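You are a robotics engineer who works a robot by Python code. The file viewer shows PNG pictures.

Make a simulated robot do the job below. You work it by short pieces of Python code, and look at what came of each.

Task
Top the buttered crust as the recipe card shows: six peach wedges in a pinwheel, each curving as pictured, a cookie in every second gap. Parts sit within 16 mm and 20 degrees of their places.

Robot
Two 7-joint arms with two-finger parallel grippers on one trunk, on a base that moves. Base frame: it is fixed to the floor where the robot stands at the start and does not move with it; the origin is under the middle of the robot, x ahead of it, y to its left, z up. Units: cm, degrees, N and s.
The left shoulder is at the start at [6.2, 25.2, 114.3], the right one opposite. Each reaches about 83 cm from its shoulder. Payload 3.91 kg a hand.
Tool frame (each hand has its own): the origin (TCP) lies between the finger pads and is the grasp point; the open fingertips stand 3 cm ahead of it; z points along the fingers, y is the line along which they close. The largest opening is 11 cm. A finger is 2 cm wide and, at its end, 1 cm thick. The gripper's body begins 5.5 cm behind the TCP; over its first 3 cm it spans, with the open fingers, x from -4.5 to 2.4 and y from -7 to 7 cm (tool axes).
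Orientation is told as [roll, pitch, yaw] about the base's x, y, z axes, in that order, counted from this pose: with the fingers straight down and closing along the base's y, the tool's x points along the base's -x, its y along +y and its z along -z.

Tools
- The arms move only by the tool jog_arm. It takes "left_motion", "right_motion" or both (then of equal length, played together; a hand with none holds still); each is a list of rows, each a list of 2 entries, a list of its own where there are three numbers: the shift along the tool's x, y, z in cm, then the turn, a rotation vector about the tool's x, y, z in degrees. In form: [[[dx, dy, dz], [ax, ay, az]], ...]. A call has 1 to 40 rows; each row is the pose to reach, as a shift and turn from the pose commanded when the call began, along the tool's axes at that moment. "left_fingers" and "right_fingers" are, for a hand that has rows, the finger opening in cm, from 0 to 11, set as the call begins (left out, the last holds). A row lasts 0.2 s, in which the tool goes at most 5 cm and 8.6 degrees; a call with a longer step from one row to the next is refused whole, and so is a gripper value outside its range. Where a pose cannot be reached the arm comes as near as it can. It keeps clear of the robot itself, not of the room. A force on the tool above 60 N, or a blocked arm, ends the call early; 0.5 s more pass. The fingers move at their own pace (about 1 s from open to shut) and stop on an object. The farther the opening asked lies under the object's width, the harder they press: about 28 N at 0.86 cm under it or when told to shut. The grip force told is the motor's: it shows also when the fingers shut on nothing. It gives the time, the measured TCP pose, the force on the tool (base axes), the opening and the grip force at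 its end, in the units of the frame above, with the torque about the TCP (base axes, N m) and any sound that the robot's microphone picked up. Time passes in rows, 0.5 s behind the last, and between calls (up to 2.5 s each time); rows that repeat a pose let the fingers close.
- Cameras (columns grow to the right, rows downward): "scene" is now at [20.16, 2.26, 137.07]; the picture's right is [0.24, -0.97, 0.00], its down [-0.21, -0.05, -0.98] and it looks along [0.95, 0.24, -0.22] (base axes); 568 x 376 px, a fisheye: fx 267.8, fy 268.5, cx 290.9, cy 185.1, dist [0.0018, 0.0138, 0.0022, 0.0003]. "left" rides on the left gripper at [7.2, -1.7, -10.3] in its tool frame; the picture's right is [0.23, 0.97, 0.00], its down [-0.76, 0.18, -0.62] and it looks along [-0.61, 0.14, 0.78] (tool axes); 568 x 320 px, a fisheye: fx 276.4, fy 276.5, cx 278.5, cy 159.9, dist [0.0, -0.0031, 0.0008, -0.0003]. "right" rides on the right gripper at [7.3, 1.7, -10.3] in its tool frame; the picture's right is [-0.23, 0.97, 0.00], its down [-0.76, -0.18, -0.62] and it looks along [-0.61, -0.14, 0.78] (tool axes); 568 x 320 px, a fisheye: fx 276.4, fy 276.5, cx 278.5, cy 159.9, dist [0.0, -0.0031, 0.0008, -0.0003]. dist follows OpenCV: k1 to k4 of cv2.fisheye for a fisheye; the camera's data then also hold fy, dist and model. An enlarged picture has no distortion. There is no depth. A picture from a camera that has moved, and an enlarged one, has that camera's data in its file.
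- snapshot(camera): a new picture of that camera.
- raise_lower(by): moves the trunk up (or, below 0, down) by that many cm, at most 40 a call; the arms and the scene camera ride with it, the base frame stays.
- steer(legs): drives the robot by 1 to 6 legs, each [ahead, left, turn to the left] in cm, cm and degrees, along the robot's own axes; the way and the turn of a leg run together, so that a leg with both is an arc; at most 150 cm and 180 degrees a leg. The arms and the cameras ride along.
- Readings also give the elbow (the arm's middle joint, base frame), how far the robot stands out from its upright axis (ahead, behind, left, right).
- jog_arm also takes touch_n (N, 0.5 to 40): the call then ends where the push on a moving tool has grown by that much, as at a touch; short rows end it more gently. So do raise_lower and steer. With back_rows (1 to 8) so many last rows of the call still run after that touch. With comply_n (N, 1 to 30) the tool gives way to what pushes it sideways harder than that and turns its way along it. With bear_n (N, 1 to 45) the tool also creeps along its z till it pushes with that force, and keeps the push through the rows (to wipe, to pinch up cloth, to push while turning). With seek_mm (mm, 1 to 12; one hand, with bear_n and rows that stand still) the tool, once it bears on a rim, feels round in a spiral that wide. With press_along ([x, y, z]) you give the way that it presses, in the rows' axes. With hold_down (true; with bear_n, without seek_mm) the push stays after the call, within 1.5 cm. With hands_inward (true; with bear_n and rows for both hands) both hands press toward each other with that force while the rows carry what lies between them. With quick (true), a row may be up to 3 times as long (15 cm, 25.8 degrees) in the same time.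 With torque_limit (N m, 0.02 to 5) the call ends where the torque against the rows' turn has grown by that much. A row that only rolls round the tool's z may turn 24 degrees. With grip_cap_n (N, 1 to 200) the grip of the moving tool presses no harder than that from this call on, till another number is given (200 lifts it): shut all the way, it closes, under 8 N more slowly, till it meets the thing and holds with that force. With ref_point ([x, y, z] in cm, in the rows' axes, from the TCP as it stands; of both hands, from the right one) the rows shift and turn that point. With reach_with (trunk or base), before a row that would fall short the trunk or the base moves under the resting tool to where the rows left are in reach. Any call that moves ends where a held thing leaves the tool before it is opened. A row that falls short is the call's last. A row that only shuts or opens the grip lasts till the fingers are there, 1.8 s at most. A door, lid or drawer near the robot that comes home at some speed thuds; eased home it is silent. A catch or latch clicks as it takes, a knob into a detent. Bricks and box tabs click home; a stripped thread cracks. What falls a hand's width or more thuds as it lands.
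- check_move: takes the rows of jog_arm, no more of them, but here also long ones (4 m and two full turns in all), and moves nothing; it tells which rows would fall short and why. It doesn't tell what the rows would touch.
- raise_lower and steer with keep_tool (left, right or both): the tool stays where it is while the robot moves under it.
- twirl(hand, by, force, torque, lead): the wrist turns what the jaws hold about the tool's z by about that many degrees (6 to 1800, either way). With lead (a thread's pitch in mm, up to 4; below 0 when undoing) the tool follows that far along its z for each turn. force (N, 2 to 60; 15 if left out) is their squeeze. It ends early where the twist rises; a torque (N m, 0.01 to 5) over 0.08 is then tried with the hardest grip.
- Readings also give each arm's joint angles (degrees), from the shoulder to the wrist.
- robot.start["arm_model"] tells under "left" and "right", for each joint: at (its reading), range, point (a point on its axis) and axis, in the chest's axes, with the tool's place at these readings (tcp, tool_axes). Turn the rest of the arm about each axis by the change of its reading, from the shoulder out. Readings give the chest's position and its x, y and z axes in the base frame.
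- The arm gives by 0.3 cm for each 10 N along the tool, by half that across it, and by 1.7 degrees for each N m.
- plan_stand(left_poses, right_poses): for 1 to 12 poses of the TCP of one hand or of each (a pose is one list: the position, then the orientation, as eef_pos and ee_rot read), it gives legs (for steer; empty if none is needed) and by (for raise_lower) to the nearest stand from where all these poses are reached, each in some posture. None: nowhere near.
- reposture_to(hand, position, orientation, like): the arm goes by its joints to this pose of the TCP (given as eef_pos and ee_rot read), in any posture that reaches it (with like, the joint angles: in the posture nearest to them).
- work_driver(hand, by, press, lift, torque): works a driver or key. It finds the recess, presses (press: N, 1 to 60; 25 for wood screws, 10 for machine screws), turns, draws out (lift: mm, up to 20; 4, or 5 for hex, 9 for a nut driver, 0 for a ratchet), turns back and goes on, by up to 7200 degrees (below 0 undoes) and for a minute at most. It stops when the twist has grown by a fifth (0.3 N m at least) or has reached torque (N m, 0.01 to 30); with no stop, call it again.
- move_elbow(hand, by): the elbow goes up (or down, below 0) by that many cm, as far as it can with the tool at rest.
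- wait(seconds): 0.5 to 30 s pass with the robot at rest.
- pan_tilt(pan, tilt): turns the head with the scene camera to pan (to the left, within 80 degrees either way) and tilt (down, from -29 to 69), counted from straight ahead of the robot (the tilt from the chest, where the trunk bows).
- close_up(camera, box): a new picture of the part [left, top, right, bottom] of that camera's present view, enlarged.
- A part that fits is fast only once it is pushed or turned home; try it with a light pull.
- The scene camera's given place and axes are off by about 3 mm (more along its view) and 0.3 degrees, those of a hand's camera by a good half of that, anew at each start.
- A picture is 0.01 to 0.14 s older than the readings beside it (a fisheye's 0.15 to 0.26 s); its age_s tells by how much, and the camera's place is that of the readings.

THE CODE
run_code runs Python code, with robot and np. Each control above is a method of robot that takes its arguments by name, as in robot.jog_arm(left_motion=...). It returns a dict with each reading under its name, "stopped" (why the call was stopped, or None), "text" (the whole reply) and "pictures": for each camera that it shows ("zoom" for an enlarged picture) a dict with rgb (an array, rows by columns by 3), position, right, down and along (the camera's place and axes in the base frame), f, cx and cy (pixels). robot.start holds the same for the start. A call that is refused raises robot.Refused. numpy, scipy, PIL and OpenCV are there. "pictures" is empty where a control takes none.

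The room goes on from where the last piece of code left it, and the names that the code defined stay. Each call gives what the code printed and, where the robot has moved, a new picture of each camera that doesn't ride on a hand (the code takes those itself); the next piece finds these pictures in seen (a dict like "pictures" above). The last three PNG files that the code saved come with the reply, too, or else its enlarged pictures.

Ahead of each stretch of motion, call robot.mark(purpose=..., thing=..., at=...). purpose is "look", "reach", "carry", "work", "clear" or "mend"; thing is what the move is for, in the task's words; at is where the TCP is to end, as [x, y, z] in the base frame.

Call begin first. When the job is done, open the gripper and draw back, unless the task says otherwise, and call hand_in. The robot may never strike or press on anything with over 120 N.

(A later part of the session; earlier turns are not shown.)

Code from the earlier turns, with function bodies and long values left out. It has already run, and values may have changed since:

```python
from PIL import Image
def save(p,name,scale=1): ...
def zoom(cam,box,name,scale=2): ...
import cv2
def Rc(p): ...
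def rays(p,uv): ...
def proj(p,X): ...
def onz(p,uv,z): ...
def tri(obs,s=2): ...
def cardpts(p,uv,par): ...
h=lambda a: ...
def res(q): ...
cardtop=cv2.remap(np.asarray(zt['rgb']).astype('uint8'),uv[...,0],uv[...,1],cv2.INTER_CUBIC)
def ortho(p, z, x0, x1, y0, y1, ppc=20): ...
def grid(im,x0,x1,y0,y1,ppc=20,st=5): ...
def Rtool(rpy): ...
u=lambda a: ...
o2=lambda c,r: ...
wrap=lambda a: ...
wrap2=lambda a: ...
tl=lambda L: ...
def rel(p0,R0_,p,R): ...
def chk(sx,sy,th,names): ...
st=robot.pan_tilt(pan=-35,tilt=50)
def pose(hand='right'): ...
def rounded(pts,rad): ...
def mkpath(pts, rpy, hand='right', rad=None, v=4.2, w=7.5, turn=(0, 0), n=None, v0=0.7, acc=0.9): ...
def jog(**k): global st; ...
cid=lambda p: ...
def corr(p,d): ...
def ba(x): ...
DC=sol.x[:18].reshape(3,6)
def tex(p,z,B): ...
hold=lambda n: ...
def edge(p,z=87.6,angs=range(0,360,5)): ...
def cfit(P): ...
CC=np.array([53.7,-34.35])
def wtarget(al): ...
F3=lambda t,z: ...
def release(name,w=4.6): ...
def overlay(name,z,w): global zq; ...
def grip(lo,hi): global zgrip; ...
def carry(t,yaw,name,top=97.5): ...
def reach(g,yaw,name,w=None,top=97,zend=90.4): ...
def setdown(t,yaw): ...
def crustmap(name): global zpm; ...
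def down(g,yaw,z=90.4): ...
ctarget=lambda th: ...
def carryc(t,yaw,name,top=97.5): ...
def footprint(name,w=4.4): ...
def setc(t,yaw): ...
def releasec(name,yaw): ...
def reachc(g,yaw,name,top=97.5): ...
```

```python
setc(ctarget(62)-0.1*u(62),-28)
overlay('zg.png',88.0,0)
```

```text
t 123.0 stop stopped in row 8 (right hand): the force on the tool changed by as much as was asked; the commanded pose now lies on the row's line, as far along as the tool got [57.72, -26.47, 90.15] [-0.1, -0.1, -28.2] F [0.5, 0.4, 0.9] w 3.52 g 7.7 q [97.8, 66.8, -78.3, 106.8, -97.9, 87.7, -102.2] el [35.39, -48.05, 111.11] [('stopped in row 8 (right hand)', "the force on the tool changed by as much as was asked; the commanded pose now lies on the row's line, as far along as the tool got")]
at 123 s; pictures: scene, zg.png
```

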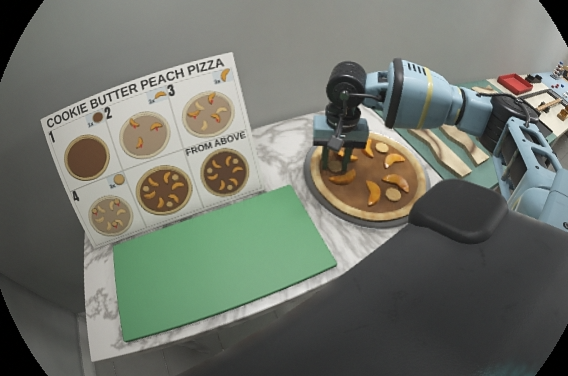

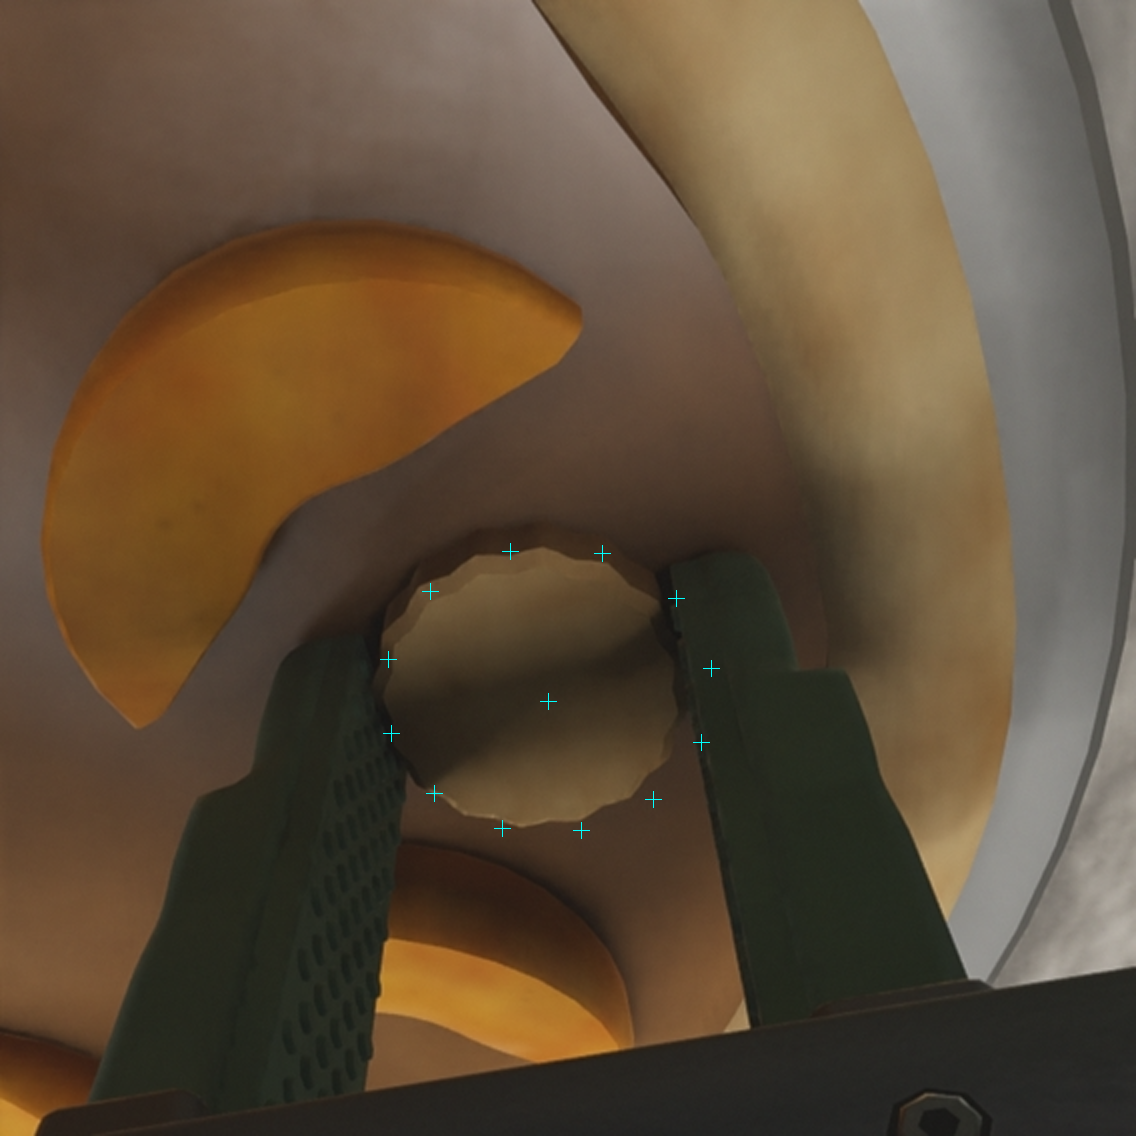

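```python
releasec('third cookie',-28)
p,R=pose()
rows=mkpath([[p[0],p[1],101],[53,-30,110]],[0,0,-28],rad=[(5,6)],v=3.5,acc=0.7)
c=robot.check_move(right_motion=rows)['text'];print(c);assert 'every row' in c
robot.mark(purpose='clear',thing='topped crust',at=[53,-30,110])
jog(right_motion=rows,right_fingers=11)
crustmap('o.png')
zf=zoom('right',[130,10,380,220],'zf.png');zf=corr(zf,DC[0])
k=30.3;B=(CC[0]-490/k,CC[0]+510/k,CC[1]-500/k,CC[1]+500/k)
im=cv2.resize(ortho(zf,87.9,*B,k),(1000,1000))
m=((cardtop[...,0].astype(int)>115)&(cardtop[...,0].astype(int)-cardtop[...,2]>50)).astype('uint8')
yy,xx=np.mgrid[:1000,:1000];m[np.hypot(xx-500,yy-510)>350]=0
m=cv2.dilate(m,np.ones((9,9),'uint8'))
cs,_=cv2.findContours(m,cv2.RETR_EXTERNAL,cv2.CHAIN_APPROX_NONE);cv2.drawContours(im,cs,-1,(0,255,255),1)
Image.fromarray(np.hstack([im,cardtop])).save('cmp.png')
print(st['text'])
```

```text
t 123.7 stop None [57.81, -26.73, 90.17] [-0.1, -0.1, -28.2] F [-0.4, 0.5, -0.3] w 4.43 g 0.1 q [97.8, 66.8, -78.3, 106.6, -97.9, 87.7, -102.4] el [35.39, -48.05, 111.11] [('left_mean force', [-0.02, -0.12, 0.24]), ('right_mean force', [-0.28, 0.01, 0.12])]
t 124.7 stop None [57.89, -26.71, 93.36] [0.0, -0.1, -28.2] F [0.0, -0.1, -0.5] w 4.43 g 0.1 q [100.5, 67.1, -76.2, 107.4, -95.6, 91.7, -102.2] el [36.06, -48.07, 111.74] []
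every row is in reach
t 126.9 stop None [53.12, -29.92, 109.87] [0.1, -0.1, -27.8] F [0.4, 0.2, -0.4] w 10.97 g 0.1 q [116.2, 72.7, -66.2, 111.9, -80.2, 112.7, -100.9] el [33.04, -49.83, 116.49] []
zf.png (568, 568, 3) {'position': array([ 47.44, -24.95, 120.24]), 'right': array([ 6.552e-01,  7.554e-01, -4.000e-04]), 'down': array([ 0.5902, -0.5115,  0.6245]), 'along': array([ 0.4716, -0.4094, -0.781 ]), 'f': 513.9, 'cx': 346.4, 'cy': 395.6, 'age_s': 0.192}
t: 126.9
left_eef_pos: [32.88, 34.11, 114.7]
left_ee_rot: [0.2, 0.2, 19.9]
left_force: [-0.1, -0.4, 0.2]
left_wrist_torque: [0.0, 0.03, -0.01]
left_grip_width: 11.0
left_gripper_force: 0.0
left_joint angles: [140.8, 62.9, -79.8, 129.7, 121.1, -107.0, 82.3]
left_elbow: [17.11, 58.39, 123.57]
right_eef_pos: [53.12, -29.92, 109.87]
right_ee_rot: [0.1, -0.1, -27.8]
right_force: [0.4, 0.2, -0.4]
right_wrist_torque: [-0.03, 0.01, -0.02]
right_grip_width: 10.97
right_gripper_force: 0.1
right_joint angles: [116.2, 72.7, -66.2, 111.9, -80.2, 112.7, -100.9]
right_elbow: [33.04, -49.83, 116.49]
right joints allow a turn about the tool's z of: [270.0, -70.0]
trunk travel left (down, up): [-41.3, 10.1]
robot x, y, heading: [4.86, 2.33, 10.0]
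stands out: [47.0, 28.5, 60.1, 63.4]
chest position: [9.15, 2.76, 116.11]
chest axes: [[0.8899, 0.1586, -0.4276], [-0.1755, 0.9845, 0.0], [0.421, 0.0751, 0.904]]
head pan, tilt: [-35.0, 49.9]
stops so far: 1
at 127 s; pictures: scene, o.png, zf.png, cmp.png
```

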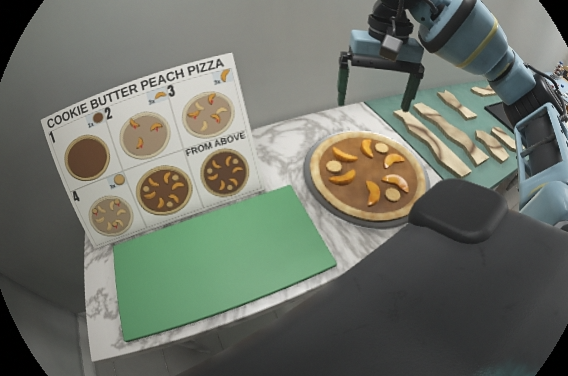

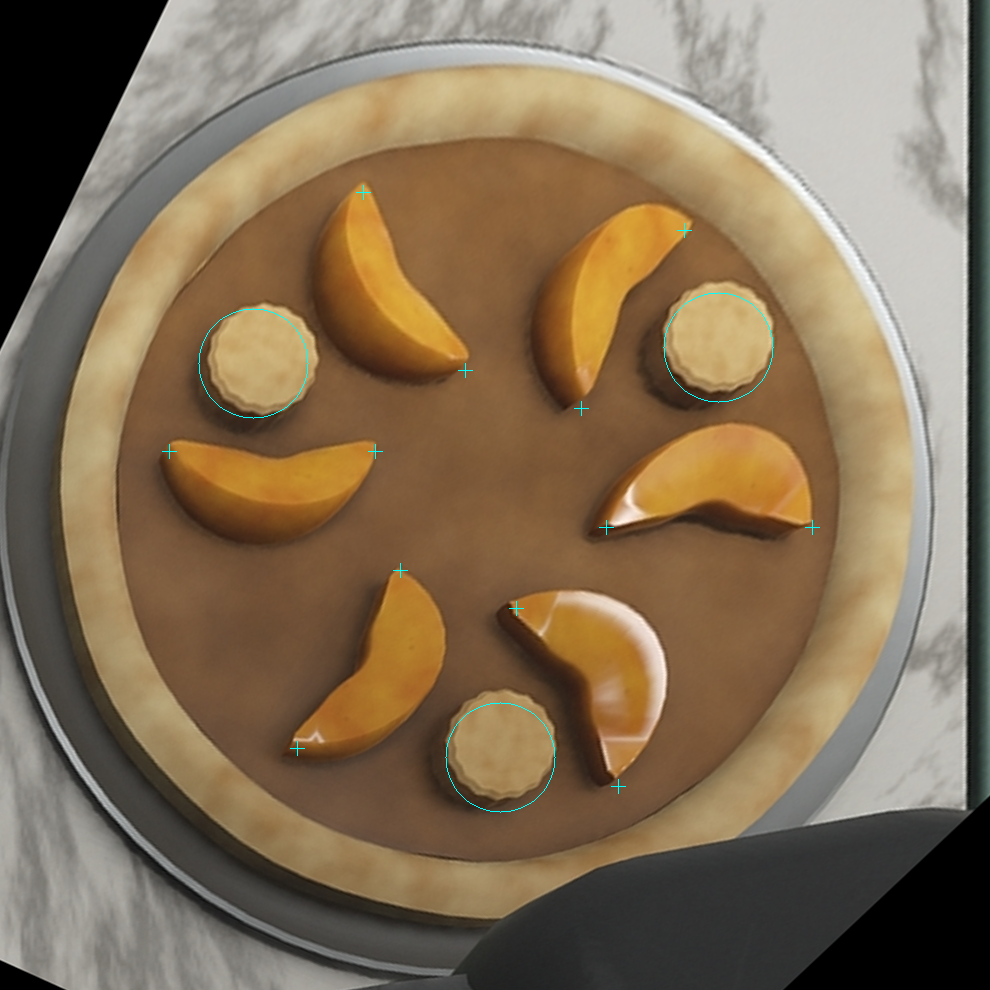

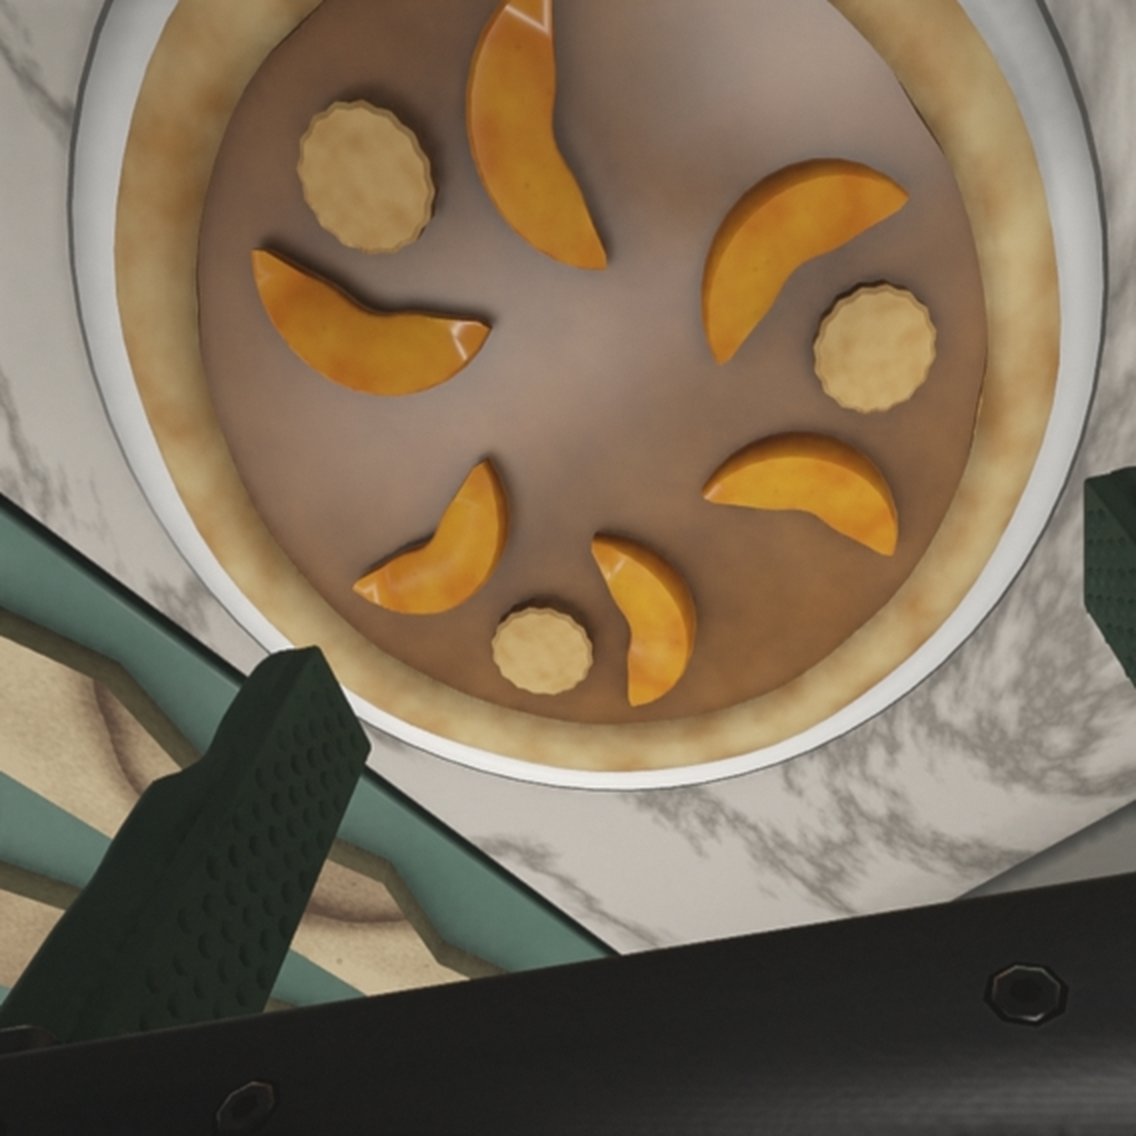

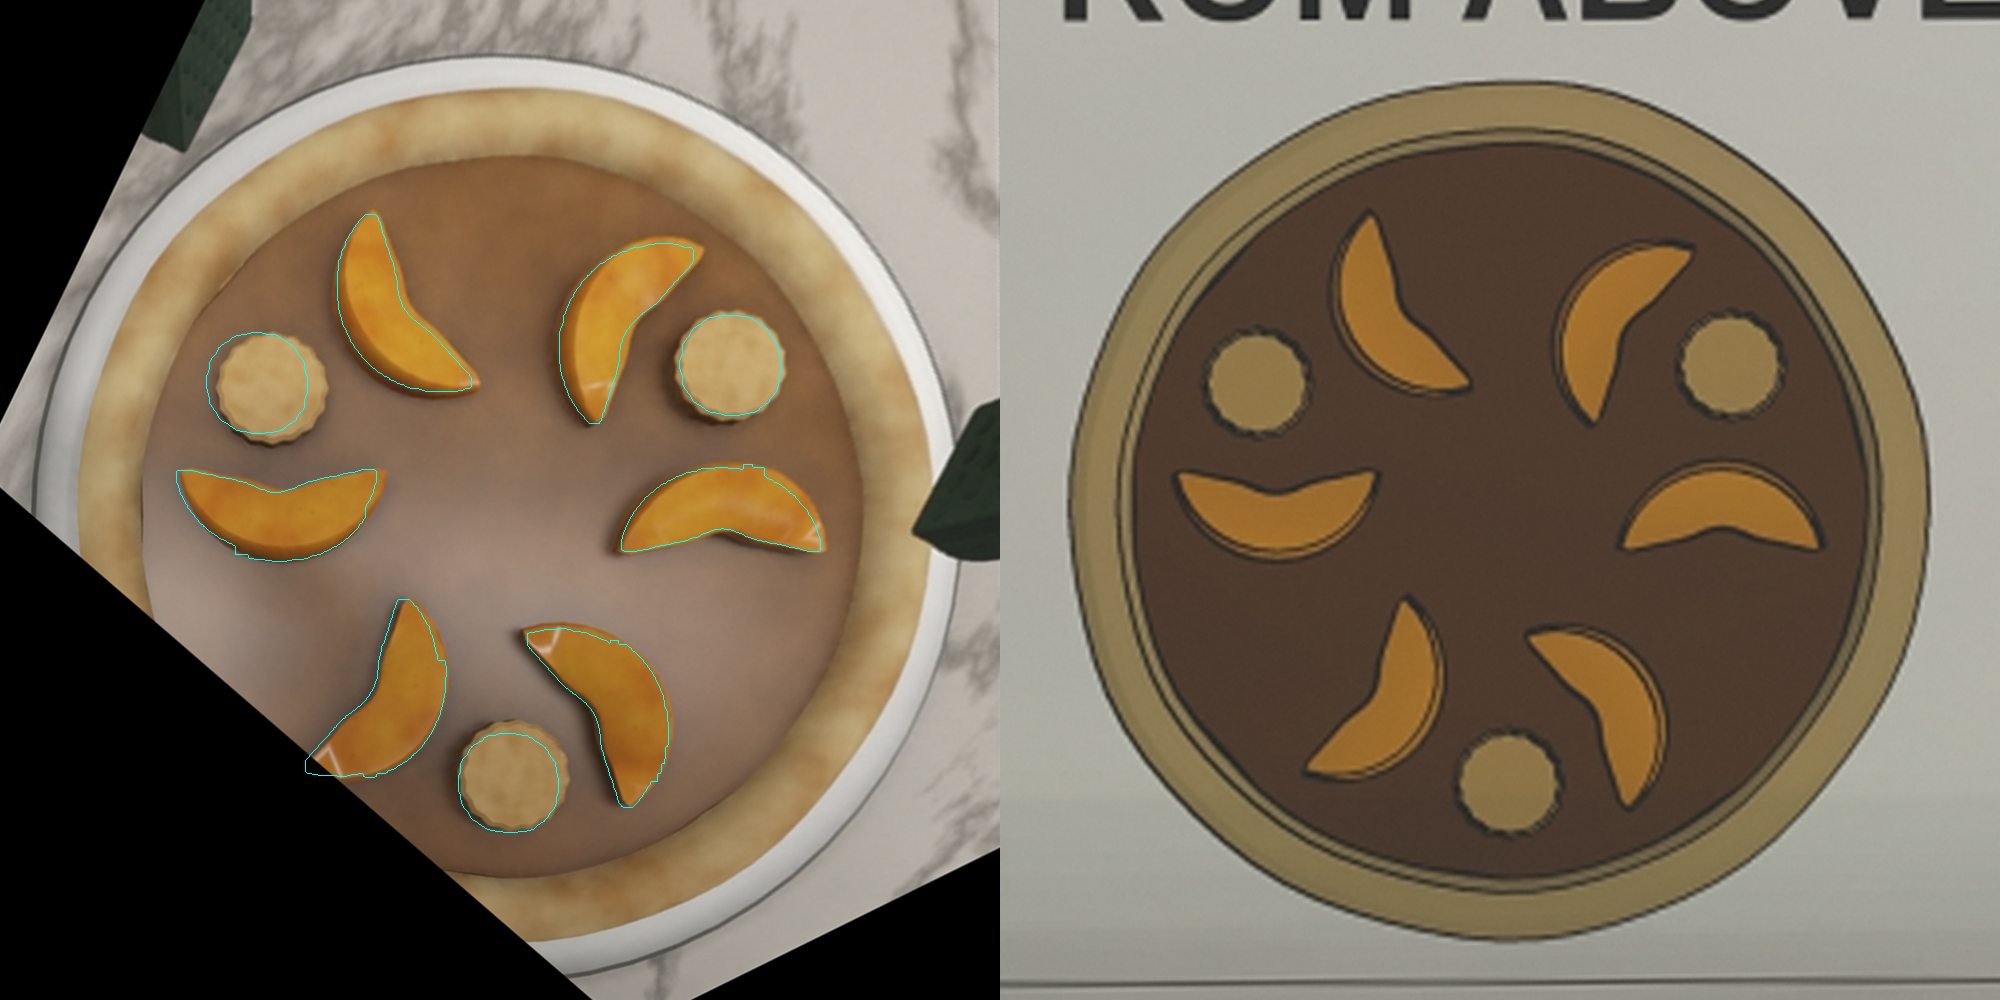

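Request:
hand_in()

```text
Handed in.
```

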